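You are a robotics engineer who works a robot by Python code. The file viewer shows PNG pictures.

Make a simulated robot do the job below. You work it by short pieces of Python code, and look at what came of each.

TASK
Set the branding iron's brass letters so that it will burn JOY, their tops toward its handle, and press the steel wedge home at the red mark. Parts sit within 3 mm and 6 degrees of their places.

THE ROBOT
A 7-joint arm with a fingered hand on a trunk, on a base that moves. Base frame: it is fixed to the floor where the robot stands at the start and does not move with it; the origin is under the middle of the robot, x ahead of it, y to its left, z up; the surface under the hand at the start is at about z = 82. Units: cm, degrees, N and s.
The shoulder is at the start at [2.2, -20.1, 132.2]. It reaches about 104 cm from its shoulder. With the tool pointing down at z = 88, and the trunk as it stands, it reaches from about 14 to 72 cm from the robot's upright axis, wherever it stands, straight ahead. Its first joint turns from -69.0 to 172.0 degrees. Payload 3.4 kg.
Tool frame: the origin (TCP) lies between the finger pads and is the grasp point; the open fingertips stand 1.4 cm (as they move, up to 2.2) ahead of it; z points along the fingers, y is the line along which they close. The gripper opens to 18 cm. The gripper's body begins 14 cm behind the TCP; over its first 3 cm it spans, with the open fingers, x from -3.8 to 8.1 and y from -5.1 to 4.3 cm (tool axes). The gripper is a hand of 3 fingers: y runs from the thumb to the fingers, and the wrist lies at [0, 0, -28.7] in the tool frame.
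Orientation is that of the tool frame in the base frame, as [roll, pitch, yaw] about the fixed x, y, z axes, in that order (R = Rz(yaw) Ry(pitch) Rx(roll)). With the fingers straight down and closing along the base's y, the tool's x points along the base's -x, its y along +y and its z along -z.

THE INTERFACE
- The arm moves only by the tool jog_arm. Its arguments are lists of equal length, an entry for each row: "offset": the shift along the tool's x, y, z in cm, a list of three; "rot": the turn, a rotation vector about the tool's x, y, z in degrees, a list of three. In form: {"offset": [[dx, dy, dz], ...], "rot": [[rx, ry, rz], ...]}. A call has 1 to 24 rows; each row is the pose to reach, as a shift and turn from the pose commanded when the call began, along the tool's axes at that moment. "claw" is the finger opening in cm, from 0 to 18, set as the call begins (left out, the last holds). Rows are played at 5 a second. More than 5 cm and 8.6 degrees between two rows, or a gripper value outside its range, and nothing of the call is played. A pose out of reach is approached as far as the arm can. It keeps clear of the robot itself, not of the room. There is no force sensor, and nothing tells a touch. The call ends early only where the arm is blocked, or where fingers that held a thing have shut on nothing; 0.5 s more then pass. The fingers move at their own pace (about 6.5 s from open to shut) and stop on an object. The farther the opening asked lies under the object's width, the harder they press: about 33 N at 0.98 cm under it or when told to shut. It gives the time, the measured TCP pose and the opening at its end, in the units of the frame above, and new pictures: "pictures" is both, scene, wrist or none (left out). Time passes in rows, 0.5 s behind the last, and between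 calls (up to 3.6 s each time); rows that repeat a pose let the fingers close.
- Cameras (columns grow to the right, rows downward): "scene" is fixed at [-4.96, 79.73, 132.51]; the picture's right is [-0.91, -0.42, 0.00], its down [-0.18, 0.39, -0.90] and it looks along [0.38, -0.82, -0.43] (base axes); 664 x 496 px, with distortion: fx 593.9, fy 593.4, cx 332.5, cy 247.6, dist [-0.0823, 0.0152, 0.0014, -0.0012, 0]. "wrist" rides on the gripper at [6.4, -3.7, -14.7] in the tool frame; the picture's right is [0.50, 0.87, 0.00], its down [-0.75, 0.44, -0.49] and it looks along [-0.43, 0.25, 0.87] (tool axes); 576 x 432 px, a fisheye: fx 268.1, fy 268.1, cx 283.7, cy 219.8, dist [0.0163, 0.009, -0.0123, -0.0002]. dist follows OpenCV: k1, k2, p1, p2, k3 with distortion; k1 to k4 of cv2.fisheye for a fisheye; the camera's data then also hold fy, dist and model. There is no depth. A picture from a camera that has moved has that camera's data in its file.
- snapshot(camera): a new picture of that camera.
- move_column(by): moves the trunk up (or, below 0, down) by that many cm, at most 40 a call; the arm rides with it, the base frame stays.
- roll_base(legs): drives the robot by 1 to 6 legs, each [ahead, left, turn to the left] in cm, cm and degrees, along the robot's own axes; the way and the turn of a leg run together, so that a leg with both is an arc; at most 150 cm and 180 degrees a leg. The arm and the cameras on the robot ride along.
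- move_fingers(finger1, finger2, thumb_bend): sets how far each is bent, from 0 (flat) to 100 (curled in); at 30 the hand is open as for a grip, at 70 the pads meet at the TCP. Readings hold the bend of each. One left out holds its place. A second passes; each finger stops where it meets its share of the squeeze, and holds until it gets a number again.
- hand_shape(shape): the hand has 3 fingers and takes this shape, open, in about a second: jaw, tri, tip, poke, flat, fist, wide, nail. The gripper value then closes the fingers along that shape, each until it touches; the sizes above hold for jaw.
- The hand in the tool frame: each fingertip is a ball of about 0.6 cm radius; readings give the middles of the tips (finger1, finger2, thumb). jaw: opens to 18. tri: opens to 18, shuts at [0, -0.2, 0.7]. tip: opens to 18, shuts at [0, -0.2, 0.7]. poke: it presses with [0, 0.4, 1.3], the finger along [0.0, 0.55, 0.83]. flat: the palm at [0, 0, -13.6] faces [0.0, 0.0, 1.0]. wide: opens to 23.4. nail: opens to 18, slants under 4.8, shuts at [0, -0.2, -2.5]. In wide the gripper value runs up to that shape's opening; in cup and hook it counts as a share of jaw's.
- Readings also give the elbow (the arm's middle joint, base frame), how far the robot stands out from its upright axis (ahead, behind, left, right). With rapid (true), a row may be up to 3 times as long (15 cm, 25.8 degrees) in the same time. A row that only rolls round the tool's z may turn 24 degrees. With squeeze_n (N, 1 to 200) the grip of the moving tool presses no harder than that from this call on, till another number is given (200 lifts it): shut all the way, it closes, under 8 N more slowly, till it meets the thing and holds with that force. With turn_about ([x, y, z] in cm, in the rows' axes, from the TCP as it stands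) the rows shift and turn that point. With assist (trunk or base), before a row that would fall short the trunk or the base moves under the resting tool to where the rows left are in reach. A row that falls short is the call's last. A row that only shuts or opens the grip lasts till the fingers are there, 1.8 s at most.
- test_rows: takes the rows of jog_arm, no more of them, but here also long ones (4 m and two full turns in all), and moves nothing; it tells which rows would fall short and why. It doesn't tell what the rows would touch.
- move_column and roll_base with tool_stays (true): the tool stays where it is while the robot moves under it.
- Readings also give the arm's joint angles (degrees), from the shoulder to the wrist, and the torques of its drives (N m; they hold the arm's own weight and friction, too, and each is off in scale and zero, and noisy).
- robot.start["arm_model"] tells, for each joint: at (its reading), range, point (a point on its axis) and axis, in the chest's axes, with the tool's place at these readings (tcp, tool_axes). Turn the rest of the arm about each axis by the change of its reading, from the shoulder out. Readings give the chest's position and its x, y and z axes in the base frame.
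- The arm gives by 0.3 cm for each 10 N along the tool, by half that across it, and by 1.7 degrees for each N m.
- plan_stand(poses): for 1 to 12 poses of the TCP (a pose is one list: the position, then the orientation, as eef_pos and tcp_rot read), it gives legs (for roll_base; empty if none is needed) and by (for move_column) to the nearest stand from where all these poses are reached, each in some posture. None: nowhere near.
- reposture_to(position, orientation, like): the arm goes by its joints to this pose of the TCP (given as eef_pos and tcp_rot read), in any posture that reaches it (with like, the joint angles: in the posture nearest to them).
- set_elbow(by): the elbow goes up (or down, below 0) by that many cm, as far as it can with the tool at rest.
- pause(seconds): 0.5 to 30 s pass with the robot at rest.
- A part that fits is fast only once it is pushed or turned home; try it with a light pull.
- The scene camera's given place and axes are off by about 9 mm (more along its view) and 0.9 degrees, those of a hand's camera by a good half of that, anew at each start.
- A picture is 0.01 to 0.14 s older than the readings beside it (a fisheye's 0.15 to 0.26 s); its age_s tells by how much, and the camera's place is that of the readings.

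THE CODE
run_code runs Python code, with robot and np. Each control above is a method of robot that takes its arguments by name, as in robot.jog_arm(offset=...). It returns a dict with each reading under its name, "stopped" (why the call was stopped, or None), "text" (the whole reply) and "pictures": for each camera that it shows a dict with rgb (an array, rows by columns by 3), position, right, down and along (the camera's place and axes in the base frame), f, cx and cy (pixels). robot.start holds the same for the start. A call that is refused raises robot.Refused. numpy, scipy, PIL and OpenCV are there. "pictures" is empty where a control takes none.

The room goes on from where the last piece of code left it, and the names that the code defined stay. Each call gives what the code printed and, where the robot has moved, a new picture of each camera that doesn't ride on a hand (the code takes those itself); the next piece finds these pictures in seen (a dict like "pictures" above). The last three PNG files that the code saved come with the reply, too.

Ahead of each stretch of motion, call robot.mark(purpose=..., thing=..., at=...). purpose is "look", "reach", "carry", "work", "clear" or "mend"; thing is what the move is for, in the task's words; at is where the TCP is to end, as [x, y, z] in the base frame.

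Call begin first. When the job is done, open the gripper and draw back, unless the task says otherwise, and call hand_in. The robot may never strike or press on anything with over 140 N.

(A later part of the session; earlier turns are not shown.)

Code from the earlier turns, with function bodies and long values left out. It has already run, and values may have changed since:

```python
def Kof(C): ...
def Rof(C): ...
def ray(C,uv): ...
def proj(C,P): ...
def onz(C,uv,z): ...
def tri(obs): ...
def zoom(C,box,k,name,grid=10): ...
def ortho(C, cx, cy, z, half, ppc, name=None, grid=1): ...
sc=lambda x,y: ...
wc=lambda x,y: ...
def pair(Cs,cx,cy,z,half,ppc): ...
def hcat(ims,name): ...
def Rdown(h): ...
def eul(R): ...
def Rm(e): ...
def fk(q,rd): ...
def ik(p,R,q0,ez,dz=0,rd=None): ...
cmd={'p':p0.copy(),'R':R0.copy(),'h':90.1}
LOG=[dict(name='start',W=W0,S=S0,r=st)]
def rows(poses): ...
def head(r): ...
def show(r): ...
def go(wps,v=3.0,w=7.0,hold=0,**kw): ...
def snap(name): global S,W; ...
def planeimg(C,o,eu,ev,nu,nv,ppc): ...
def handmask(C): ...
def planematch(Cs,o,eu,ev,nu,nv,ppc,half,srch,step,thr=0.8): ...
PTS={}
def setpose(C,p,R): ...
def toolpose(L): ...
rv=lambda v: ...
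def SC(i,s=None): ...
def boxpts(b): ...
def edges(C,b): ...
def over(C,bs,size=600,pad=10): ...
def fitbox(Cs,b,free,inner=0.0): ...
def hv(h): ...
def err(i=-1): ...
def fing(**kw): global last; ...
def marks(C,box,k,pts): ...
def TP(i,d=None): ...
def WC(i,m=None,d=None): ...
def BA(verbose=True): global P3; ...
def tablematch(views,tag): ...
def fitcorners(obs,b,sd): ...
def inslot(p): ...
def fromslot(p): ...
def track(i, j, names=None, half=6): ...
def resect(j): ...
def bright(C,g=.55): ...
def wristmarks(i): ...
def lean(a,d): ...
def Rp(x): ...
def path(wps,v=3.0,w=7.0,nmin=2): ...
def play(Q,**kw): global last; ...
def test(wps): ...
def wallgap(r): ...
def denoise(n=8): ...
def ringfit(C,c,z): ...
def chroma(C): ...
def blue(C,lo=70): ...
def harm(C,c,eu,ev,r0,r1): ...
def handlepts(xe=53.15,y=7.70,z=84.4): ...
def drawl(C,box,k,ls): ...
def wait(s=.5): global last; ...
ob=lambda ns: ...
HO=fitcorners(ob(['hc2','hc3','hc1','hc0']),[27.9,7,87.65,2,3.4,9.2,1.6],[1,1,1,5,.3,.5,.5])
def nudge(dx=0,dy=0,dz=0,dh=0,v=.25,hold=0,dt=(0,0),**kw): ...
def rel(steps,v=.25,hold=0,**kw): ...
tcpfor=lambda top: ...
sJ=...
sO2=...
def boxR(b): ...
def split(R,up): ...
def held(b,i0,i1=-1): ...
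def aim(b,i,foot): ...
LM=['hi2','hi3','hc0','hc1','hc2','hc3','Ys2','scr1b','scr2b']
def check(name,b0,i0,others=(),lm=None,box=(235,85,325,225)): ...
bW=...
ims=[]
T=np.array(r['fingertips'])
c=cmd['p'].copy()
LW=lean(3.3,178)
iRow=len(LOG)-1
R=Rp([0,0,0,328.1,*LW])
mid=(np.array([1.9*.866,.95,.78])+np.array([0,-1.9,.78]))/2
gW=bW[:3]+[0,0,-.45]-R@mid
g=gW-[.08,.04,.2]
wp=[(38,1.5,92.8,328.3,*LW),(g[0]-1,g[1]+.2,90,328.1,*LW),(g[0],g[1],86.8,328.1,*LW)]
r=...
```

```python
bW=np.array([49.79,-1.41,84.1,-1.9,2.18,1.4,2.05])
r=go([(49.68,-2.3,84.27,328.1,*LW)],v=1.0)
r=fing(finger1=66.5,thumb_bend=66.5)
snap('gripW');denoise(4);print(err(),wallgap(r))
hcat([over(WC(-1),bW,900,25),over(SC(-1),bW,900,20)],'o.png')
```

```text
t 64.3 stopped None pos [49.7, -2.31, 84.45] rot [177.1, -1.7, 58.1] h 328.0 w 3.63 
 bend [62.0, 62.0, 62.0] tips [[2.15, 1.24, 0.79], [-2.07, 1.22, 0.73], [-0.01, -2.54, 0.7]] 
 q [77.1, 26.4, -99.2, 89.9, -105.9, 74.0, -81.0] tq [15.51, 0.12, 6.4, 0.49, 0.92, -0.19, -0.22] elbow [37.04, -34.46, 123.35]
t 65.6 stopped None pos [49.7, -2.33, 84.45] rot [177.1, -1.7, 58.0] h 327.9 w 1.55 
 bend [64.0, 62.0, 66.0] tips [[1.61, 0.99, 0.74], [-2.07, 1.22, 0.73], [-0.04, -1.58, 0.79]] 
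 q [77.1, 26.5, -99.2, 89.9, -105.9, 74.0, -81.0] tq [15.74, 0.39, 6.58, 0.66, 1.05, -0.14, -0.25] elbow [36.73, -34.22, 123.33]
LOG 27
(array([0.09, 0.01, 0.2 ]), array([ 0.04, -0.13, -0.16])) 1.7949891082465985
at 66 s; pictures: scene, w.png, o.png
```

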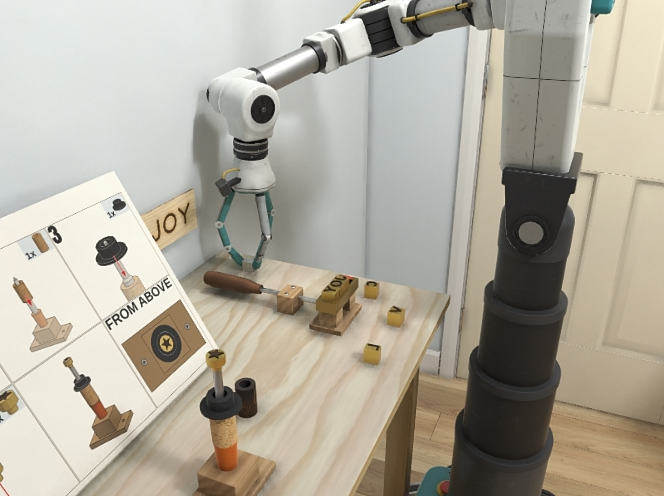

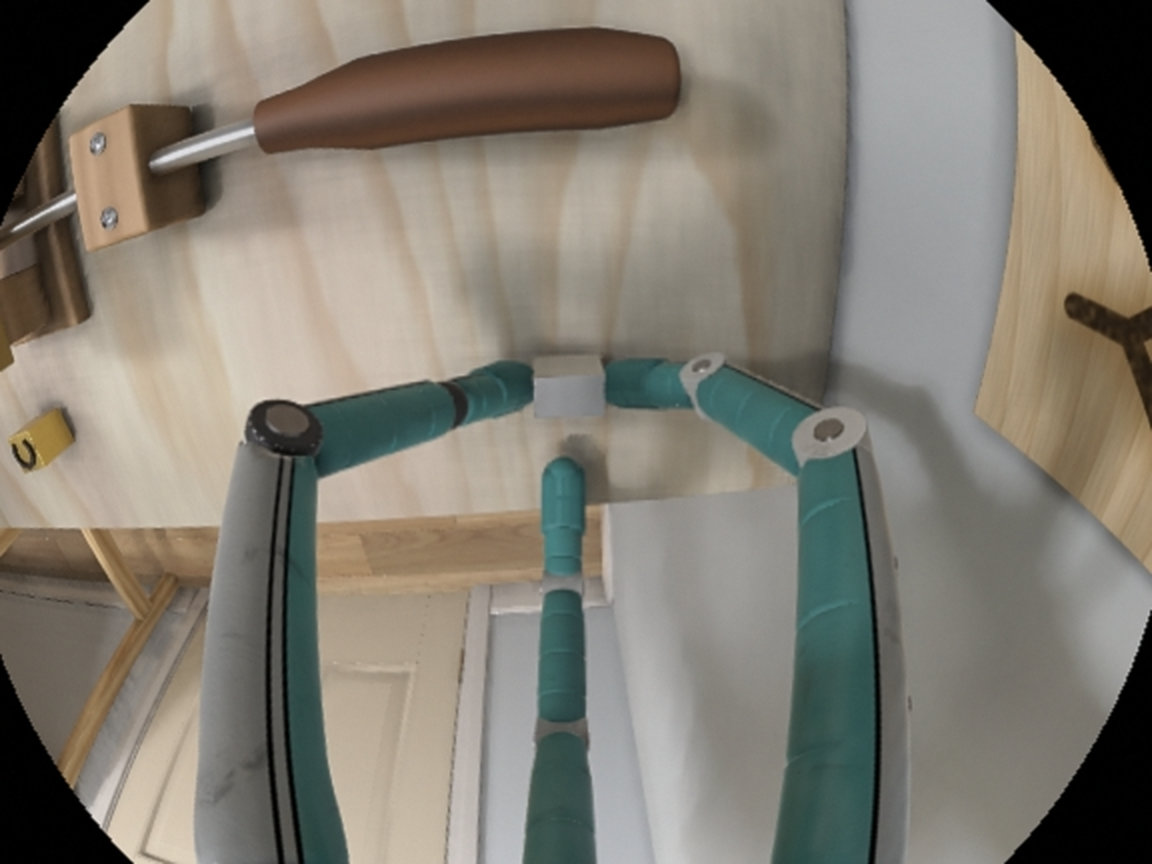

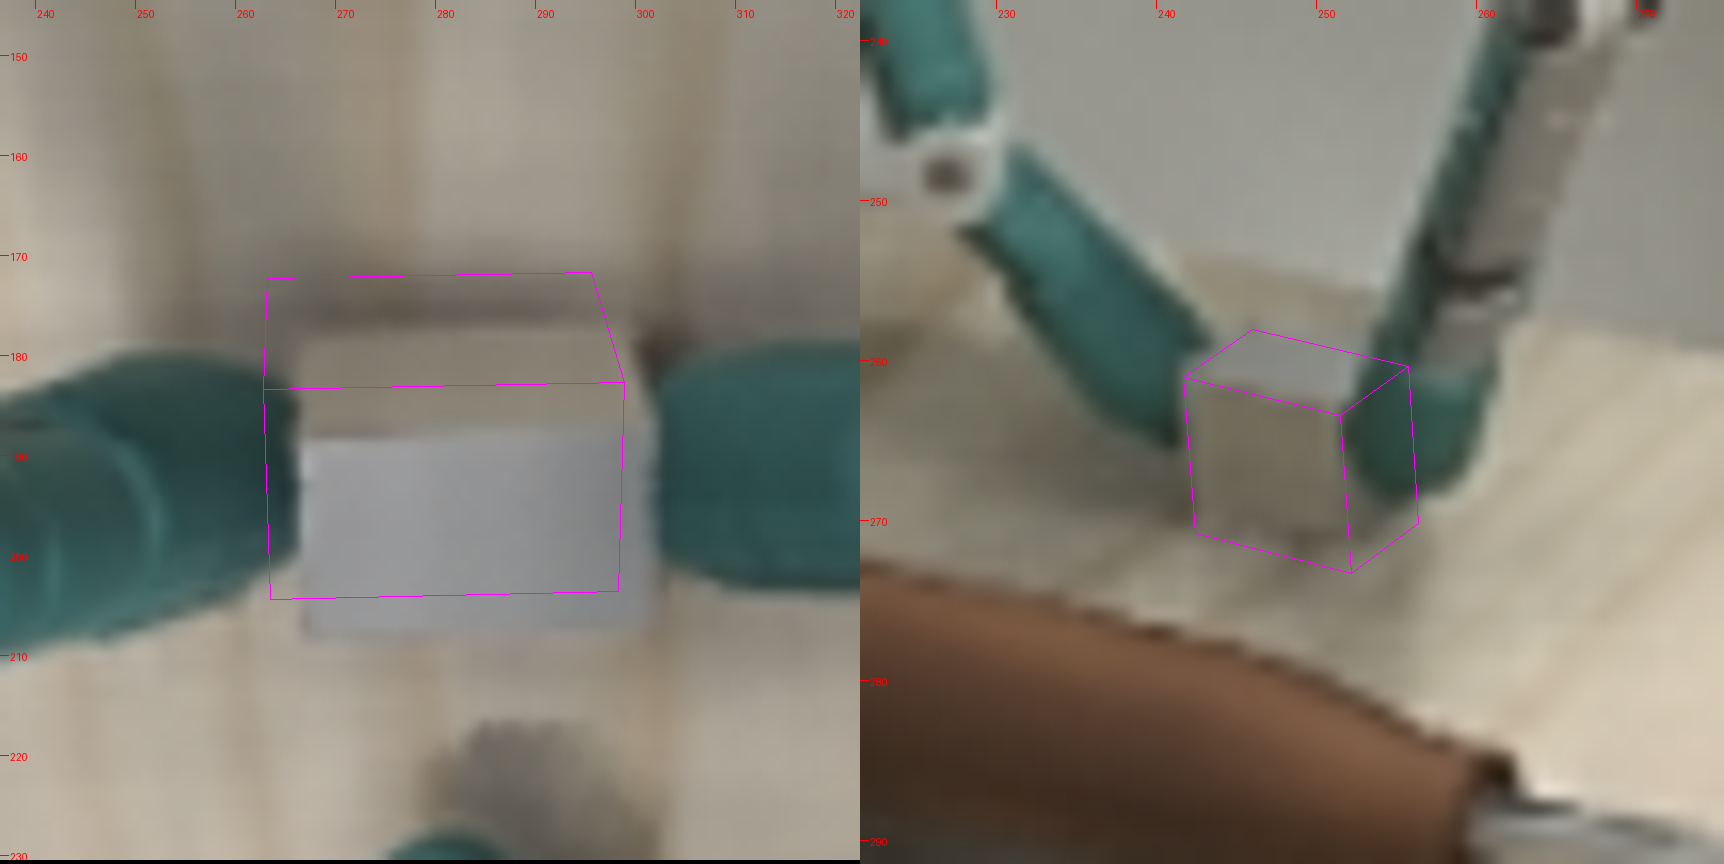

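```python
hW=fitcorners([(WC(27),{0:(302.7,187),1:(266.3,188.5),2:(266.8,208.7),3:(302,207.5)})],np.r_[bW,0,0],[1,1,.03,5,.05,.1,.03,.3,.3]);print(hW)
a=aim(hW,27,[0,-2.96,1.65]);print(np.array(a))
robot.mark(purpose='carry',thing='steel wedge',at=[round(float(x),1) for x in aim(hW,27,[0,-2.96,-.6])[:3]])
c=cmd['p'].copy()
wp=[(c[0]-.2,c[1],87,328.2,*LW),(46.5,-1.3,91,328.7,*LW),(37,1.5,93.3,330,*a[4:]),(a[0]+.8,a[1]-.2,92.9,*a[3:]),a]
if test(wp):
    r=go(wp,v=2.0,hold=2)
    REF=iRow
    for n in ['hi0','hi1']: PTS[n][iRow]=proj(WC(iRow),P3[n])
    b=check('Wover',hW,27,[sO2],box=(235,75,325,215))
```

```text
res [-0.2  0.2 -0.1 -0.2  0.3  0.   0.   0. ]
[50.   -1.72 84.1  -1.2   2.21  1.39  2.05  0.    0.02]
[ 27.74   3.41  91.49 331.05   0.05  -3.31]
every row is in reach
fingertips at the last pose, as now bent (base frame): [[29.4, 4.4, 90.9], [27.8, 1.1, 90.9], [26.4, 4.2, 90.7]]
t 69.5 stopped None pos [27.78, 3.51, 91.54] rot [177.3, -1.6, 60.7] h 330.6 w 1.55 
 bend [64.0, 62.0, 66.0] tips [[1.67, 0.91, 0.91], [-2.07, 1.22, 0.73], [-0.04, -1.58, 0.79]] 
 q [80.2, 18.2, -99.7, 123.0, -108.5, 85.6, -44.1] tq [12.37, -0.06, 5.91, 0.94, 0.98, -0.16, -0.33] elbow [39.03, -29.12, 125.05]
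LOG 28
hi2 [0.06 0.04] 0.89; Ys2 [ 0.04 -0.04] 0.92; 
d 28 [-0.02 -0.   -0.01 -0.02  0.02  0.01  0.07 -0.08  0.01] 2
[27.78  3.51 91.59] [27.74  3.41 91.49] [27.97  4.09 91.22  1.58  2.21  1.39  2.05  0.03  0.26]
[[ 1.04 -2.18  1.54]
 [-1.16 -2.17  1.55]
 [-1.17 -3.56  1.55]
 [ 1.04 -3.57  1.54]]
at 70 s; pictures: scene, w.png, o.png, s.png
```

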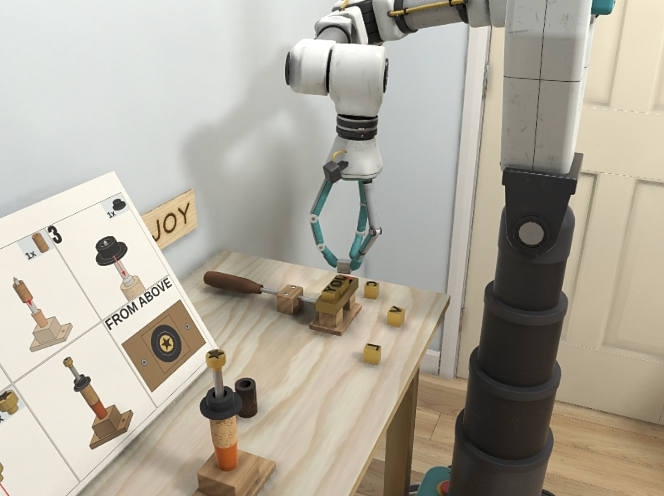

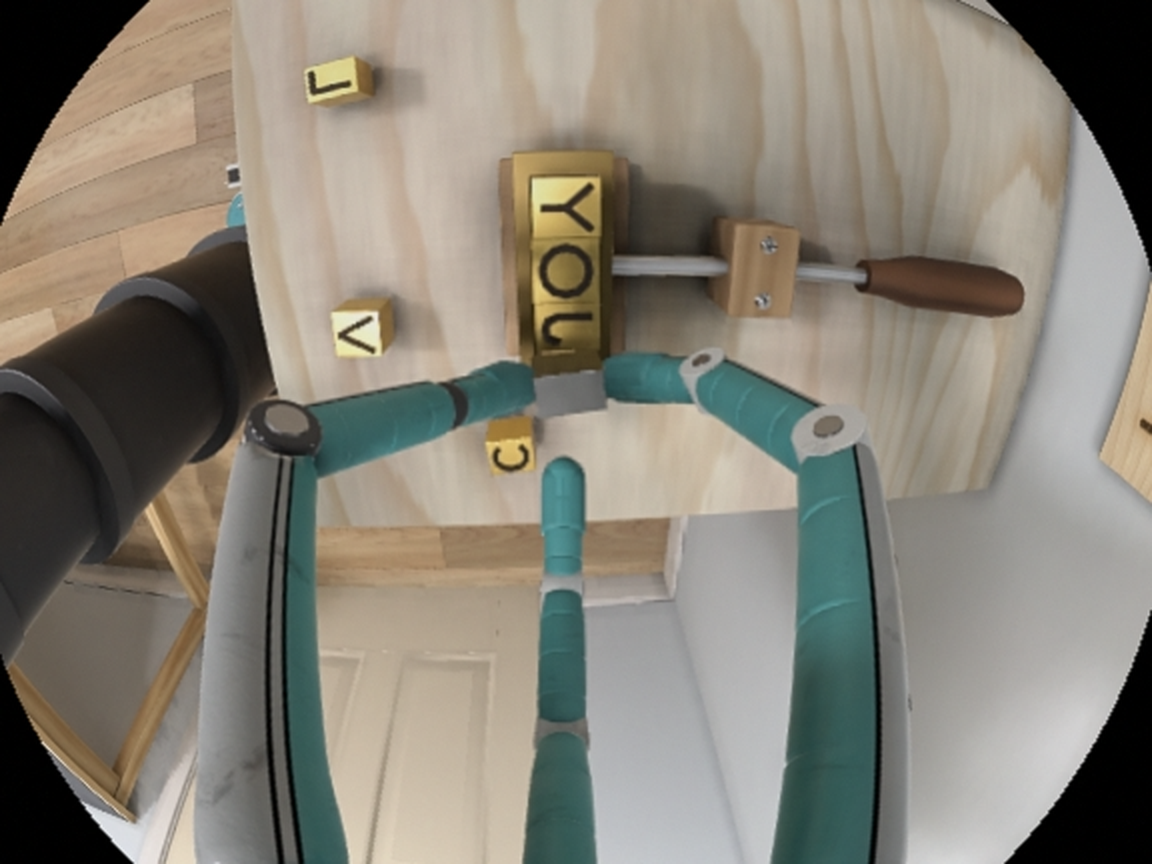

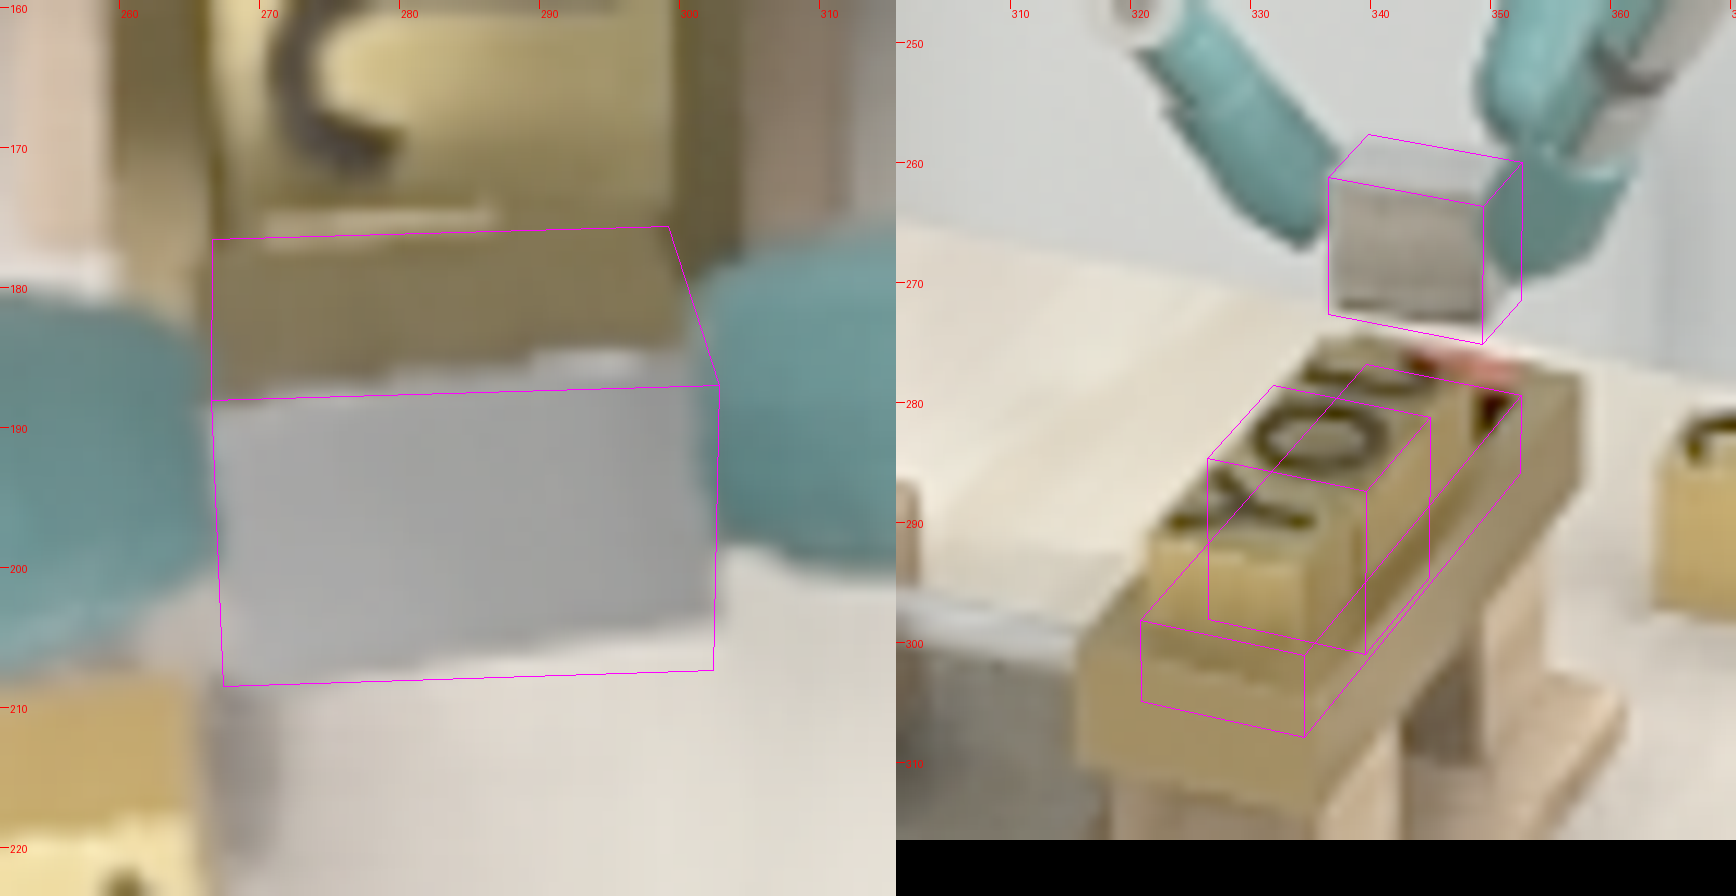

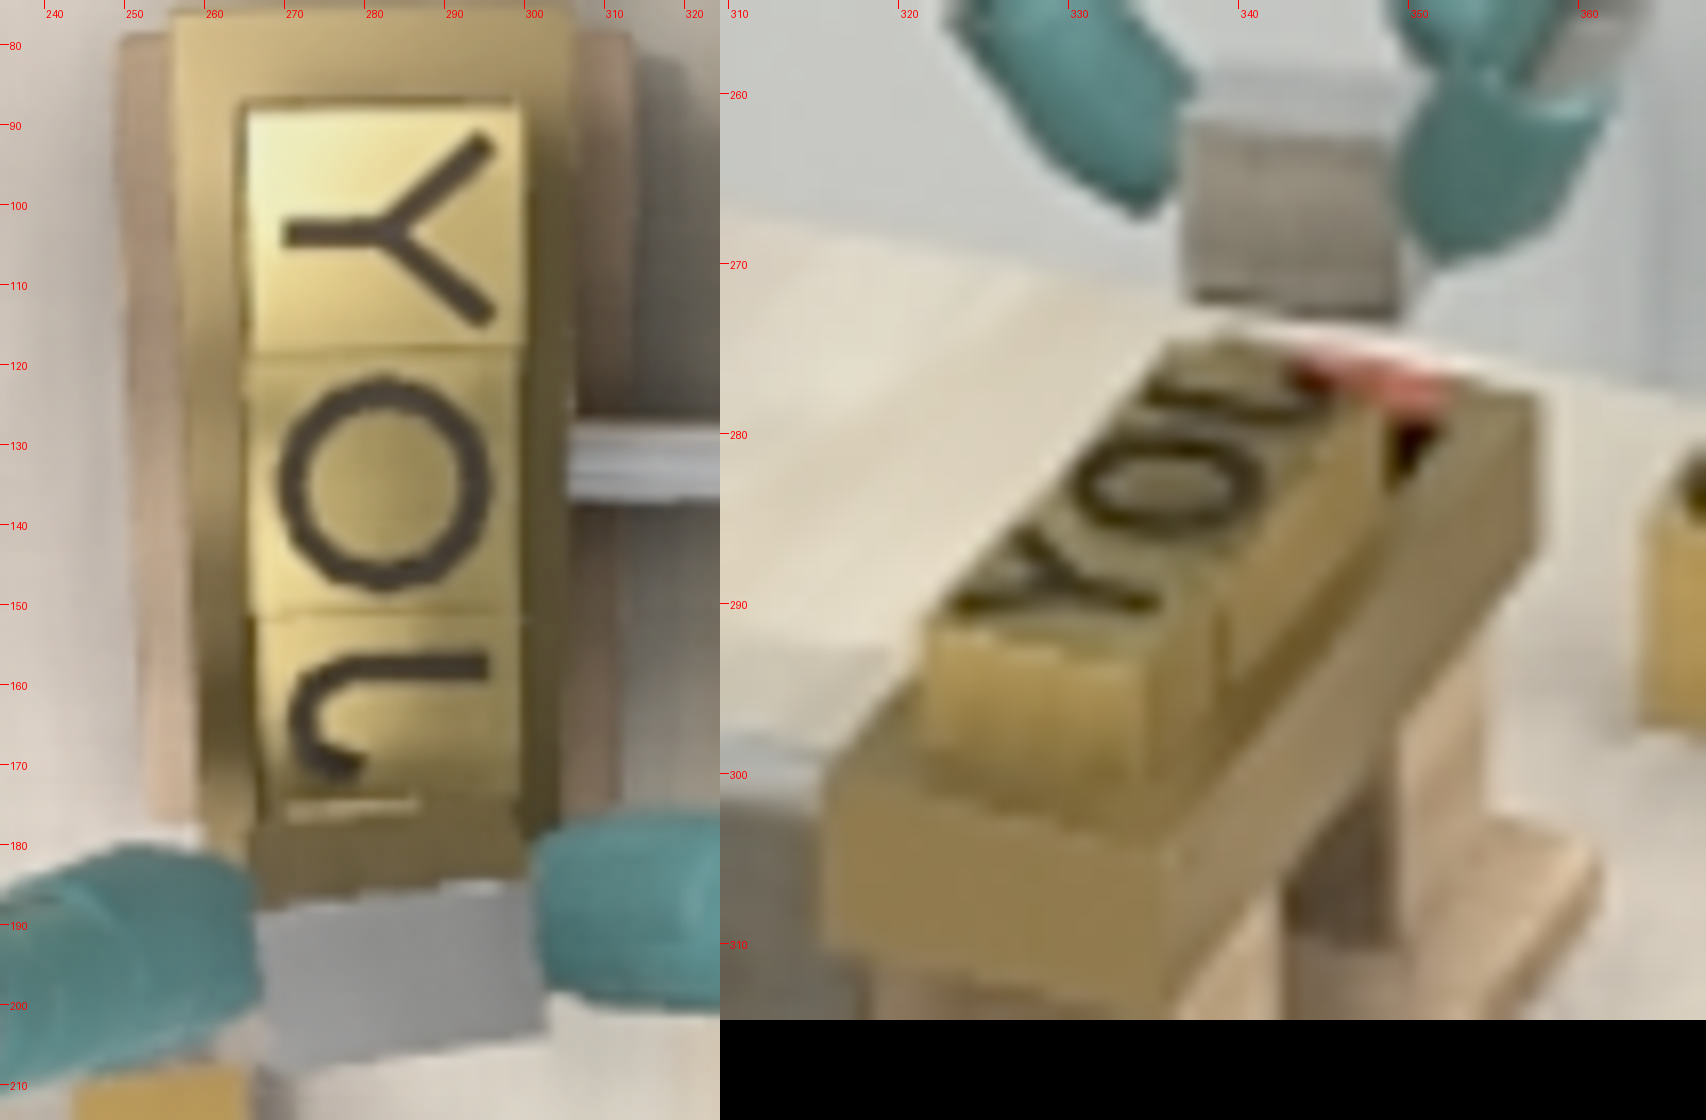

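```python
t0=fitcorners([(WC(27),{0:(302.7,187),1:(266.3,188.5),2:(266.8,208.7),3:(302,207.5),4:(299,176.7),5:(266.3,178.3)})],np.r_[bW,0,0],[1,1,.03,5,.05,.1,.5,.1,.1]);print(t0)
for n,uv in {'hc3':(256,75.7),'hc2':(306.3,75.2),'Ys2':(283.3,103.5)}.items(): PTS[n][28]=uv
x=ringfit(WC(21),sO2[:2],89.02);P3['Os']=np.array([x[0],x[1],89.02])
def trackO(i):
    x=ringfit(WC(i),P3['Os'][:2],89.02);PTS.setdefault('Os',{})[i]=proj(WC(i),[x[0],x[1],89.02])
trackO(28);resect(28);print([(proj(WC(28),P3[n])-PTS[n][28]).round(1) for n in ['hc3','hc2','Ys2','Os']])
sJ2=fitcorners([(WC(28),{0:(299.8,150.8),1:(266.6,151.6),3:(299.3,173.7),2:(267.5,174.3)})],[27.9,5.6,88.94,1.7,2.2,1.66,2.4],[1,1,.03,5,.05,.2,.1]);print(sJ2,np.array([inslot(p) for p in boxpts(sJ2)])[:4])
b0=held(hW,27,28);b0[6]=t0[6]
sW=fitcorners([(WC(28),{0:(302,183.7),1:(266,188.7),2:(267.7,208.8),3:(303.2,203.8),4:(298.7,174.3),5:(265.4,178)}),(SC(28),{0:(336.5,261.7),1:(349.3,263),4:(337,272.3),5:(349.6,273.5)})],b0,[1,1,.08,8,.02,.05,.03,4,4]);print(sW)
print(np.array([inslot(p) for p in boxpts(sW)]))
hcat([over(bright(WC(28)),[sW,sJ2,HO],900,4),over(bright(SC(28)),[sW,sJ2],900)],'o.png')
```

```text
res [-0.3  0.1 -0.1 -0.1  0.3  0.1  0.  -0.1  0.1  0.2 -0.1 -0.3]
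[50.   -1.72 84.1  -0.9   2.2   1.38  1.82 -0.    0.  ]
ring [27.911, 7.599, 0.766] ell 0.01 major at 84.0
ring [27.876, 7.558, 0.754] ell 0.009 major at -81.0
d 28 [-0.02  0.02  0.01  0.01  0.02  0.02  0.1   0.01 -0.02] 5
[array([-0.6, -0.3]), array([ 0.4, -0.3]), array([ 0.2, -0.3]), array([0.4, 0.1])]
 res [-0.1  0.1  0.1 -0.1  0.1 -0.1 -0.1  0.1]
[27.98  5.71 88.94  1.49  2.19  1.62  2.4 ] [[ 1.1  -0.45  1.31]
 [-1.09 -0.44  1.31]
 [-1.1  -2.06  1.31]
 [ 1.09 -2.07  1.31]]
 res [-0.   0.4 -0.4 -0.3  0.7 -0.4  0.2  0.4 -0.5 -0.1 -0.2  0.1 -0.3  0.
  0.3  0.4 -0.6 -0.3  0.1  0.2]
[27.98  4.26 91.29  6.6   2.21  1.36  1.82 -0.18  1.42]
[[ 1.   -1.93  3.63]
 [-1.2  -2.11  3.69]
 [-1.08 -3.47  3.69]
 [ 1.12 -3.29  3.63]
 [ 0.96 -1.93  1.81]
 [-1.24 -2.12  1.87]
 [-1.13 -3.48  1.87]
 [ 1.07 -3.29  1.81]]
at 70 s; pictures: o.png
```

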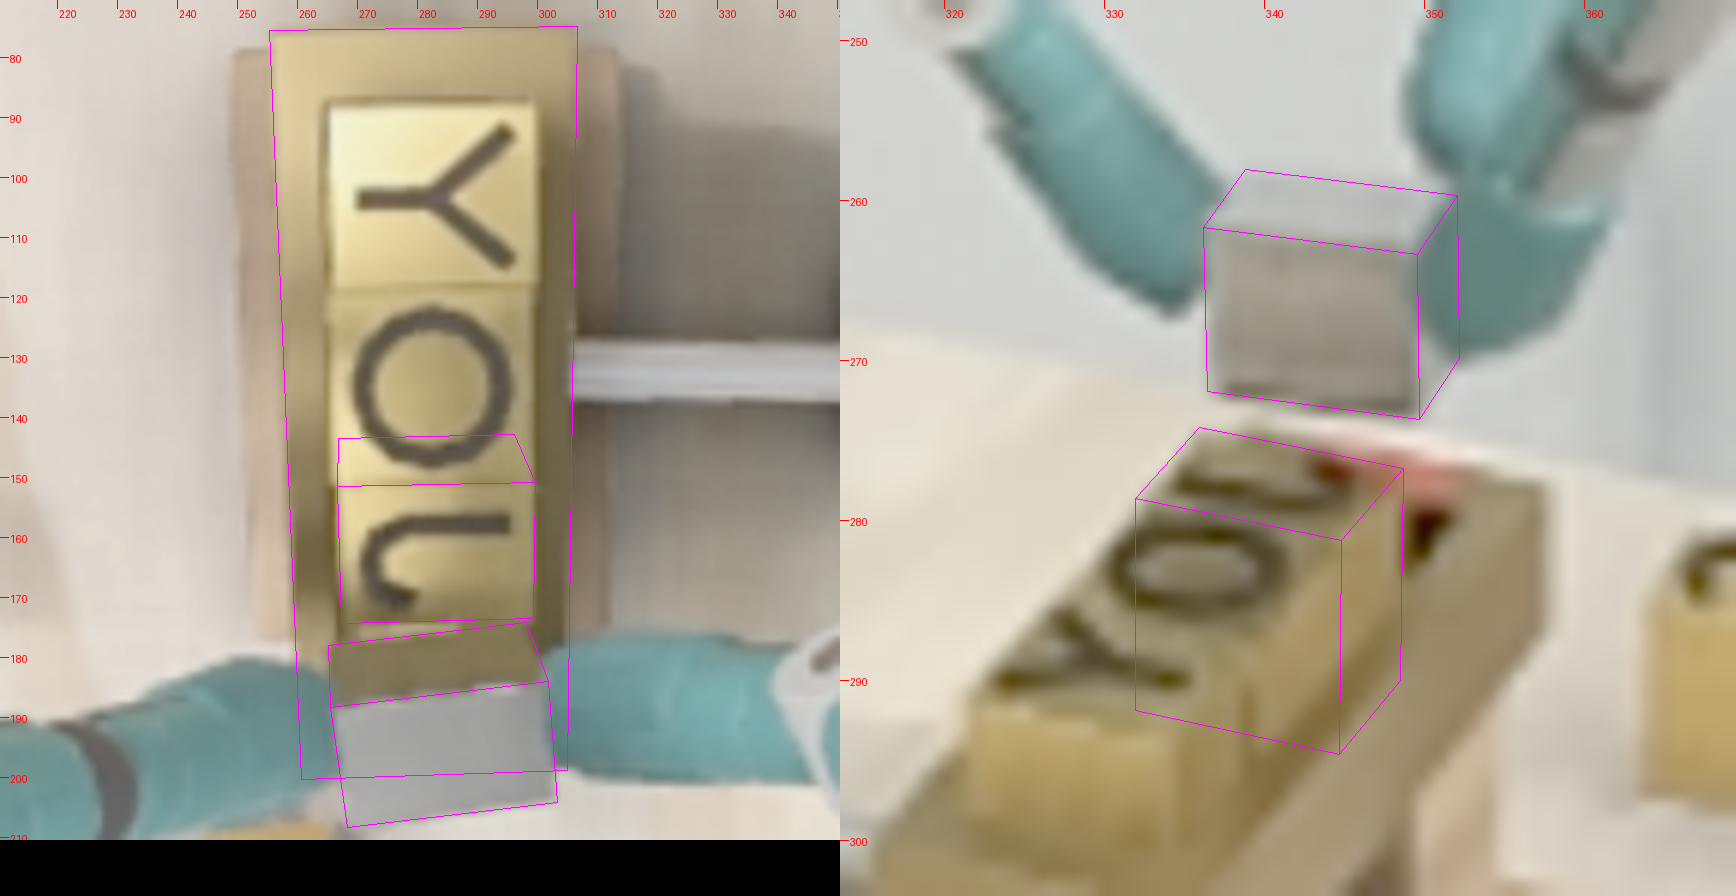

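```python
a1=aim(sW,28,[0,-2.98,1.7]);a2=aim(sW,28,[0,-2.96,.5]);print(np.array(a2))
r=go([a1,a2],v=.35,w=2.5,hold=2)
REF=28
for n,uv in {'Js':(272.5,164.5),'Jt':(294.5,157.7)}.items(): PTS[n]={28:uv};P3[n]=onz(WC(28),uv,89.02)
for n,uv in {'Vv':(187,174),'Ll':(155,45),'Cc':(262,228)}.items(): PTS[n]={28:uv};P3[n]=onz(WC(28),uv,84.62)
for n in ['hc3','hc2','Ys2']: PTS[n][28]=proj(WC(28),P3[n])
LM=['hc3','hc2','Ys2','Js','Jt','Vv','Ll','Cc']
b=check('Wrim',sW,28,[sJ2],box=(235,85,325,225))
```

```text
[ 27.72   3.17  90.15 326.2   -0.17  -4.73]
t 71.6 stopped None pos [27.65, 3.28, 90.19] rot [176.1, -2.4, 56.2] h 326.0 w 1.55 
 bend [64.0, 62.0, 66.0] tips [[1.67, 0.91, 0.91], [-2.07, 1.22, 0.73], [-0.04, -1.58, 0.79]] 
 q [78.8, 17.9, -100.8, 123.3, -111.7, 86.1, -38.4] tq [12.29, -0.25, 5.72, 1.07, 1.02, -0.04, -0.26] elbow [38.92, -28.96, 124.01]
LOG 29
hc3 [ 0.02 -0.04] 0.94; hc2 [-0.04 -0.05] 0.98; Ys2 [-0.02 -0.02] 0.98; Jt [-0.01 -0.01] 0.94; Vv [-0.01 -0.02] 0.98; Ll [-0.01 -0.03] 0.97; Cc [-0.01 -0.03] 0.94; 
d 29 [ 0.    0.01  0.02  0.02 -0.01  0.    0.    0.05 -0.  ] 7
[27.7   3.31 90.26] [27.72  3.17 90.15] [27.97  4.02 89.94  2.02  2.21  1.36  1.82 -0.07  0.02]
[[ 1.04 -2.26  0.49]
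 [-1.17 -2.27  0.49]
 [-1.17 -3.63  0.49]
 [ 1.04 -3.62  0.49]]
at 72 s; pictures: scene, w.png, o.png, s.png
```

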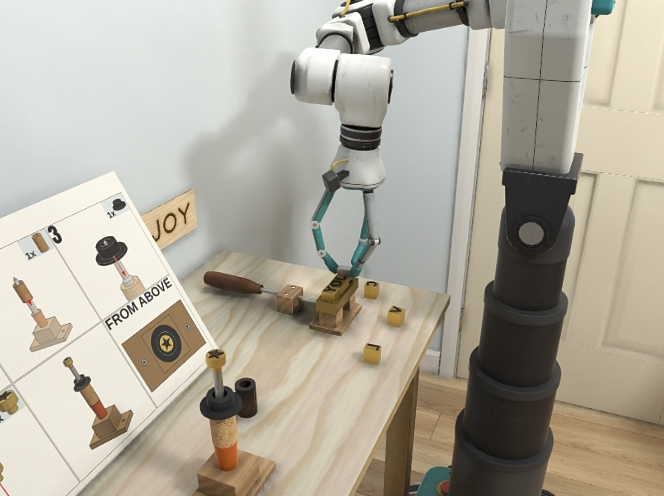

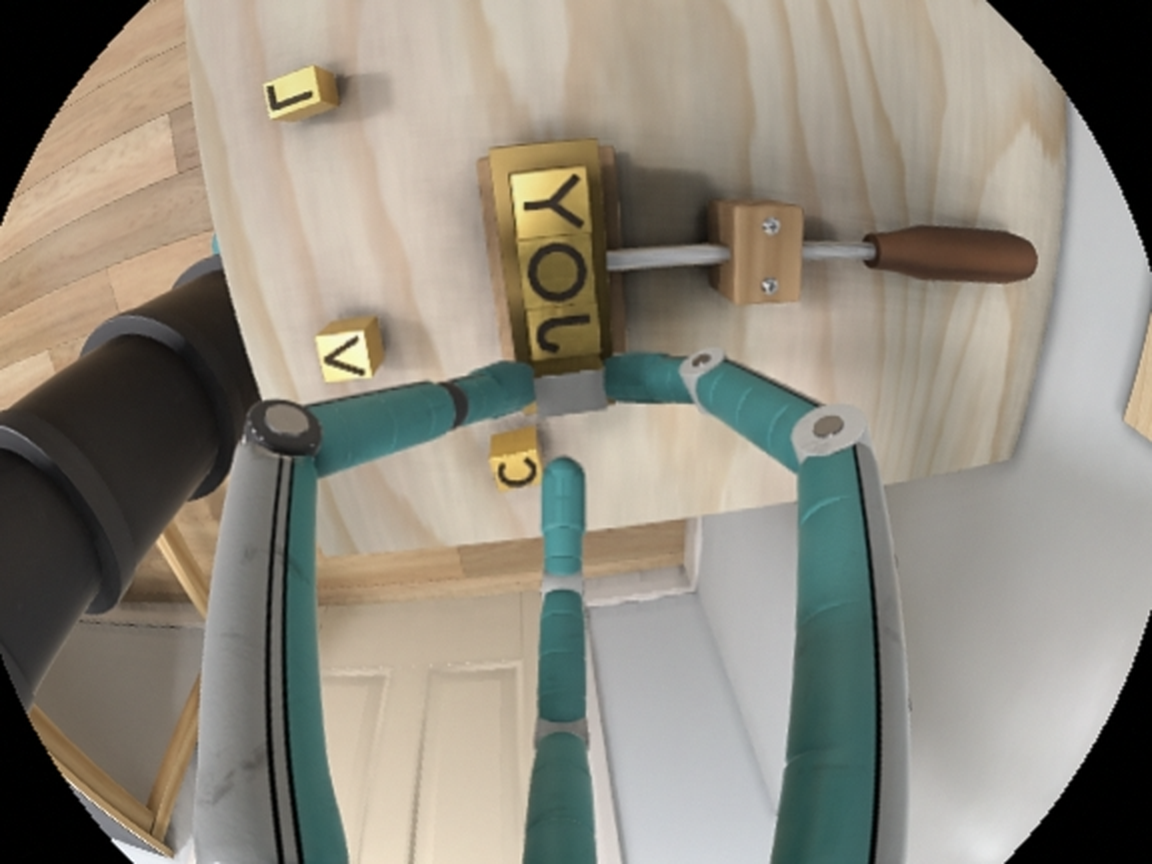

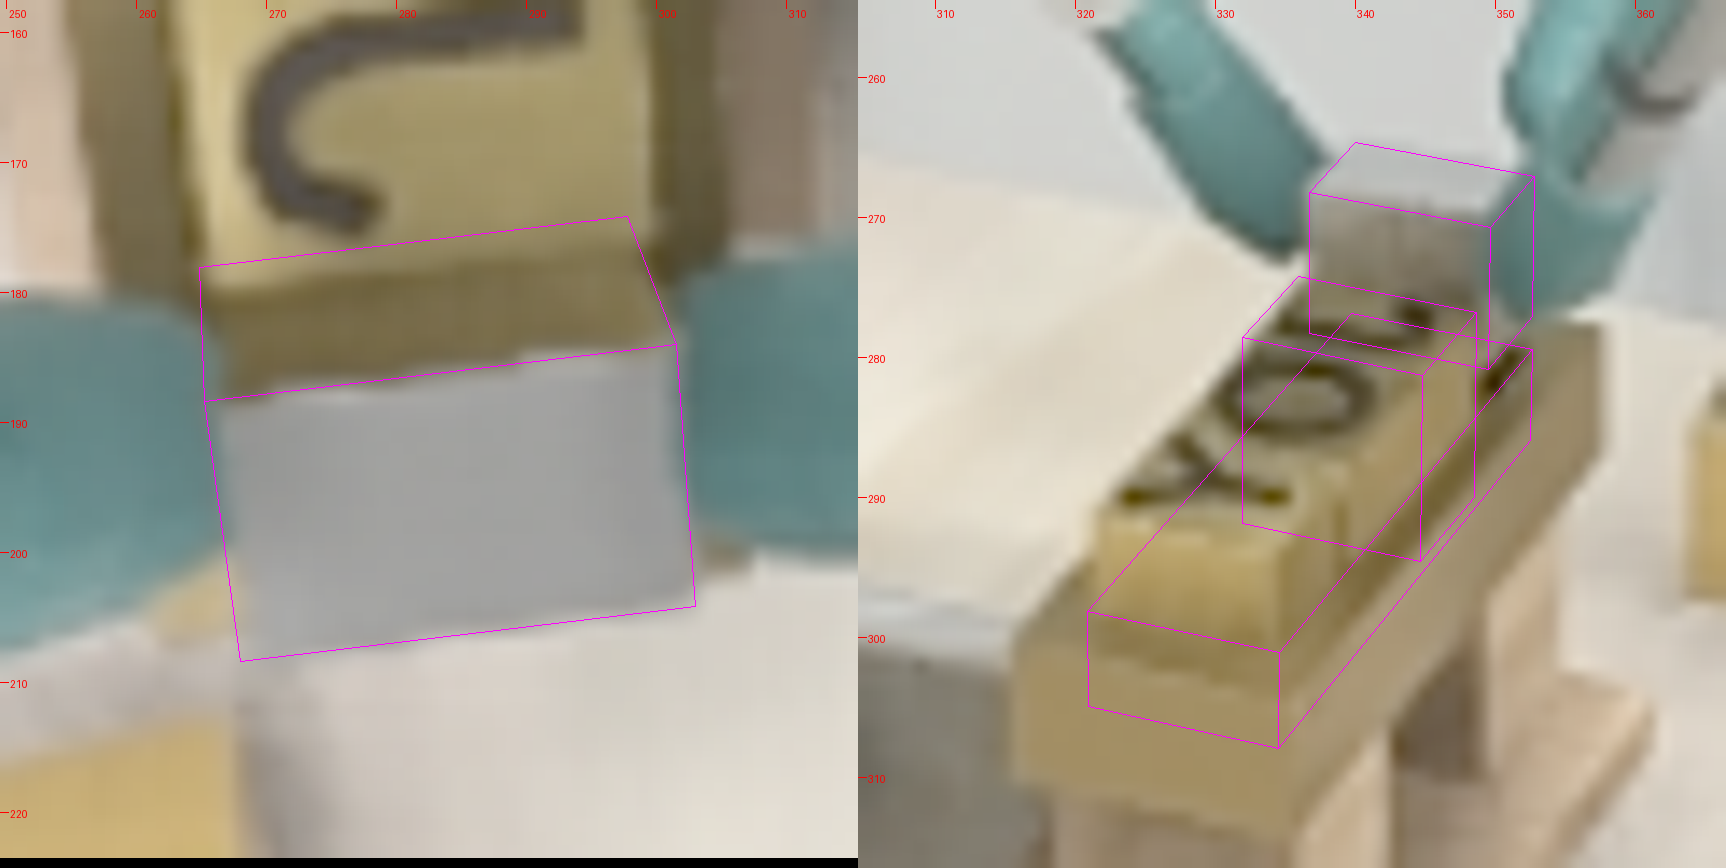

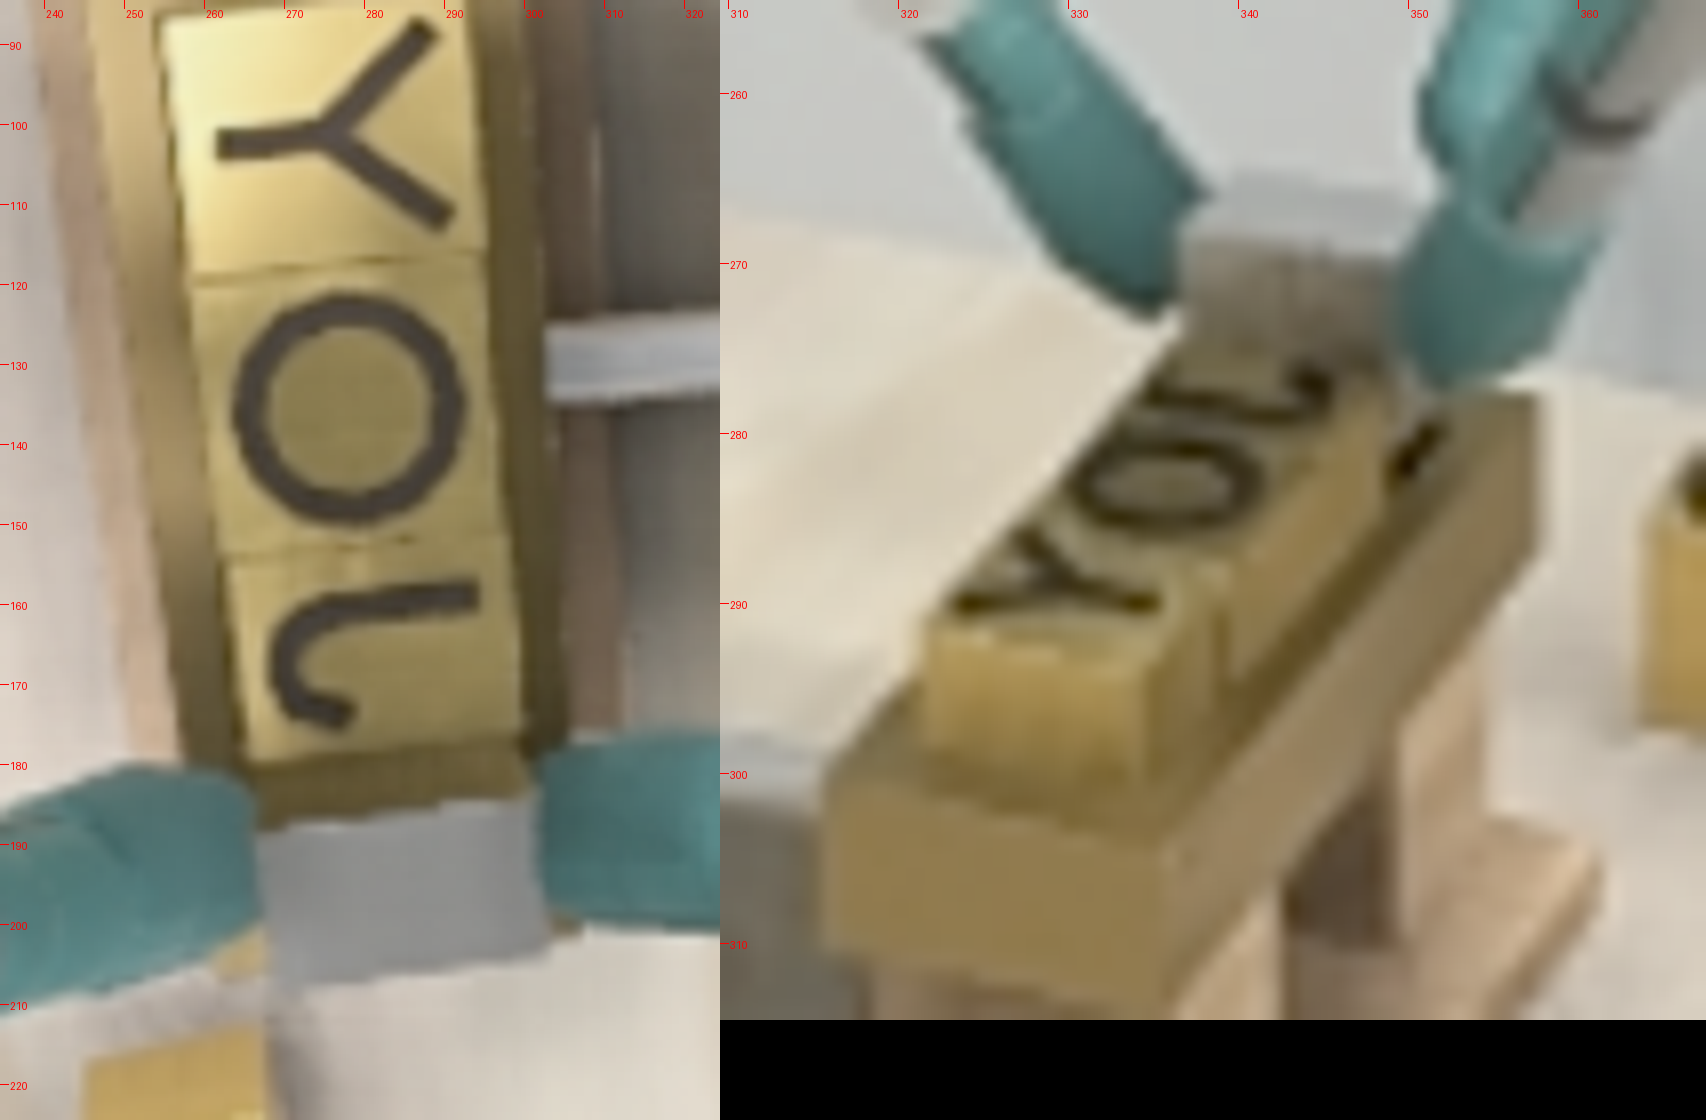

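```python
r=rel([(.07,.03,-.15),(.08,.03,-.85)],v=.16,hold=1)
b=check('Win',sW,28,[sJ2],box=(235,85,325,225))
```

```text
t 73.6 stopped None pos [27.85, 3.29, 89.41] rot [176.0, -2.4, 56.3] h 326.1 w 1.55 
 bend [64.0, 62.0, 66.0] tips [[1.67, 0.91, 0.91], [-2.07, 1.22, 0.73], [-0.04, -1.58, 0.79]] 
 q [78.2, 17.9, -101.5, 122.7, -112.7, 85.5, -38.8] tq [12.31, 0.01, 5.69, 0.92, 0.86, 0.0, -0.3] elbow [39.0, -28.96, 123.5]
LOG 30
hc3 [ 0.09 -0.02] 0.93; hc2 [ 0.06 -0.03] 0.97; Ys2 [ 0.05 -0.01] 0.99; Jt [ 0.07 -0.04] 0.94; Vv [ 0.04 -0.05] 0.97; Ll [ 0.01 -0.01] 0.98; Cc [ 0.07 -0.1 ] 0.94; 
d 30 [-0.05  0.   -0.05  0.01 -0.03  0.01  0.07  0.04  0.03] 7
[27.79  3.29 89.48] [27.8  3.2 89.3] [28.06  4.   89.16  2.07  2.21  1.36  1.82 -0.17 -0.07]
[[ 1.13 -2.28 -0.29]
 [-1.08 -2.29 -0.29]
 [-1.07 -3.66 -0.29]
 [ 1.14 -3.65 -0.29]]
at 74 s; pictures: scene, w.png, o.png, s.png
```

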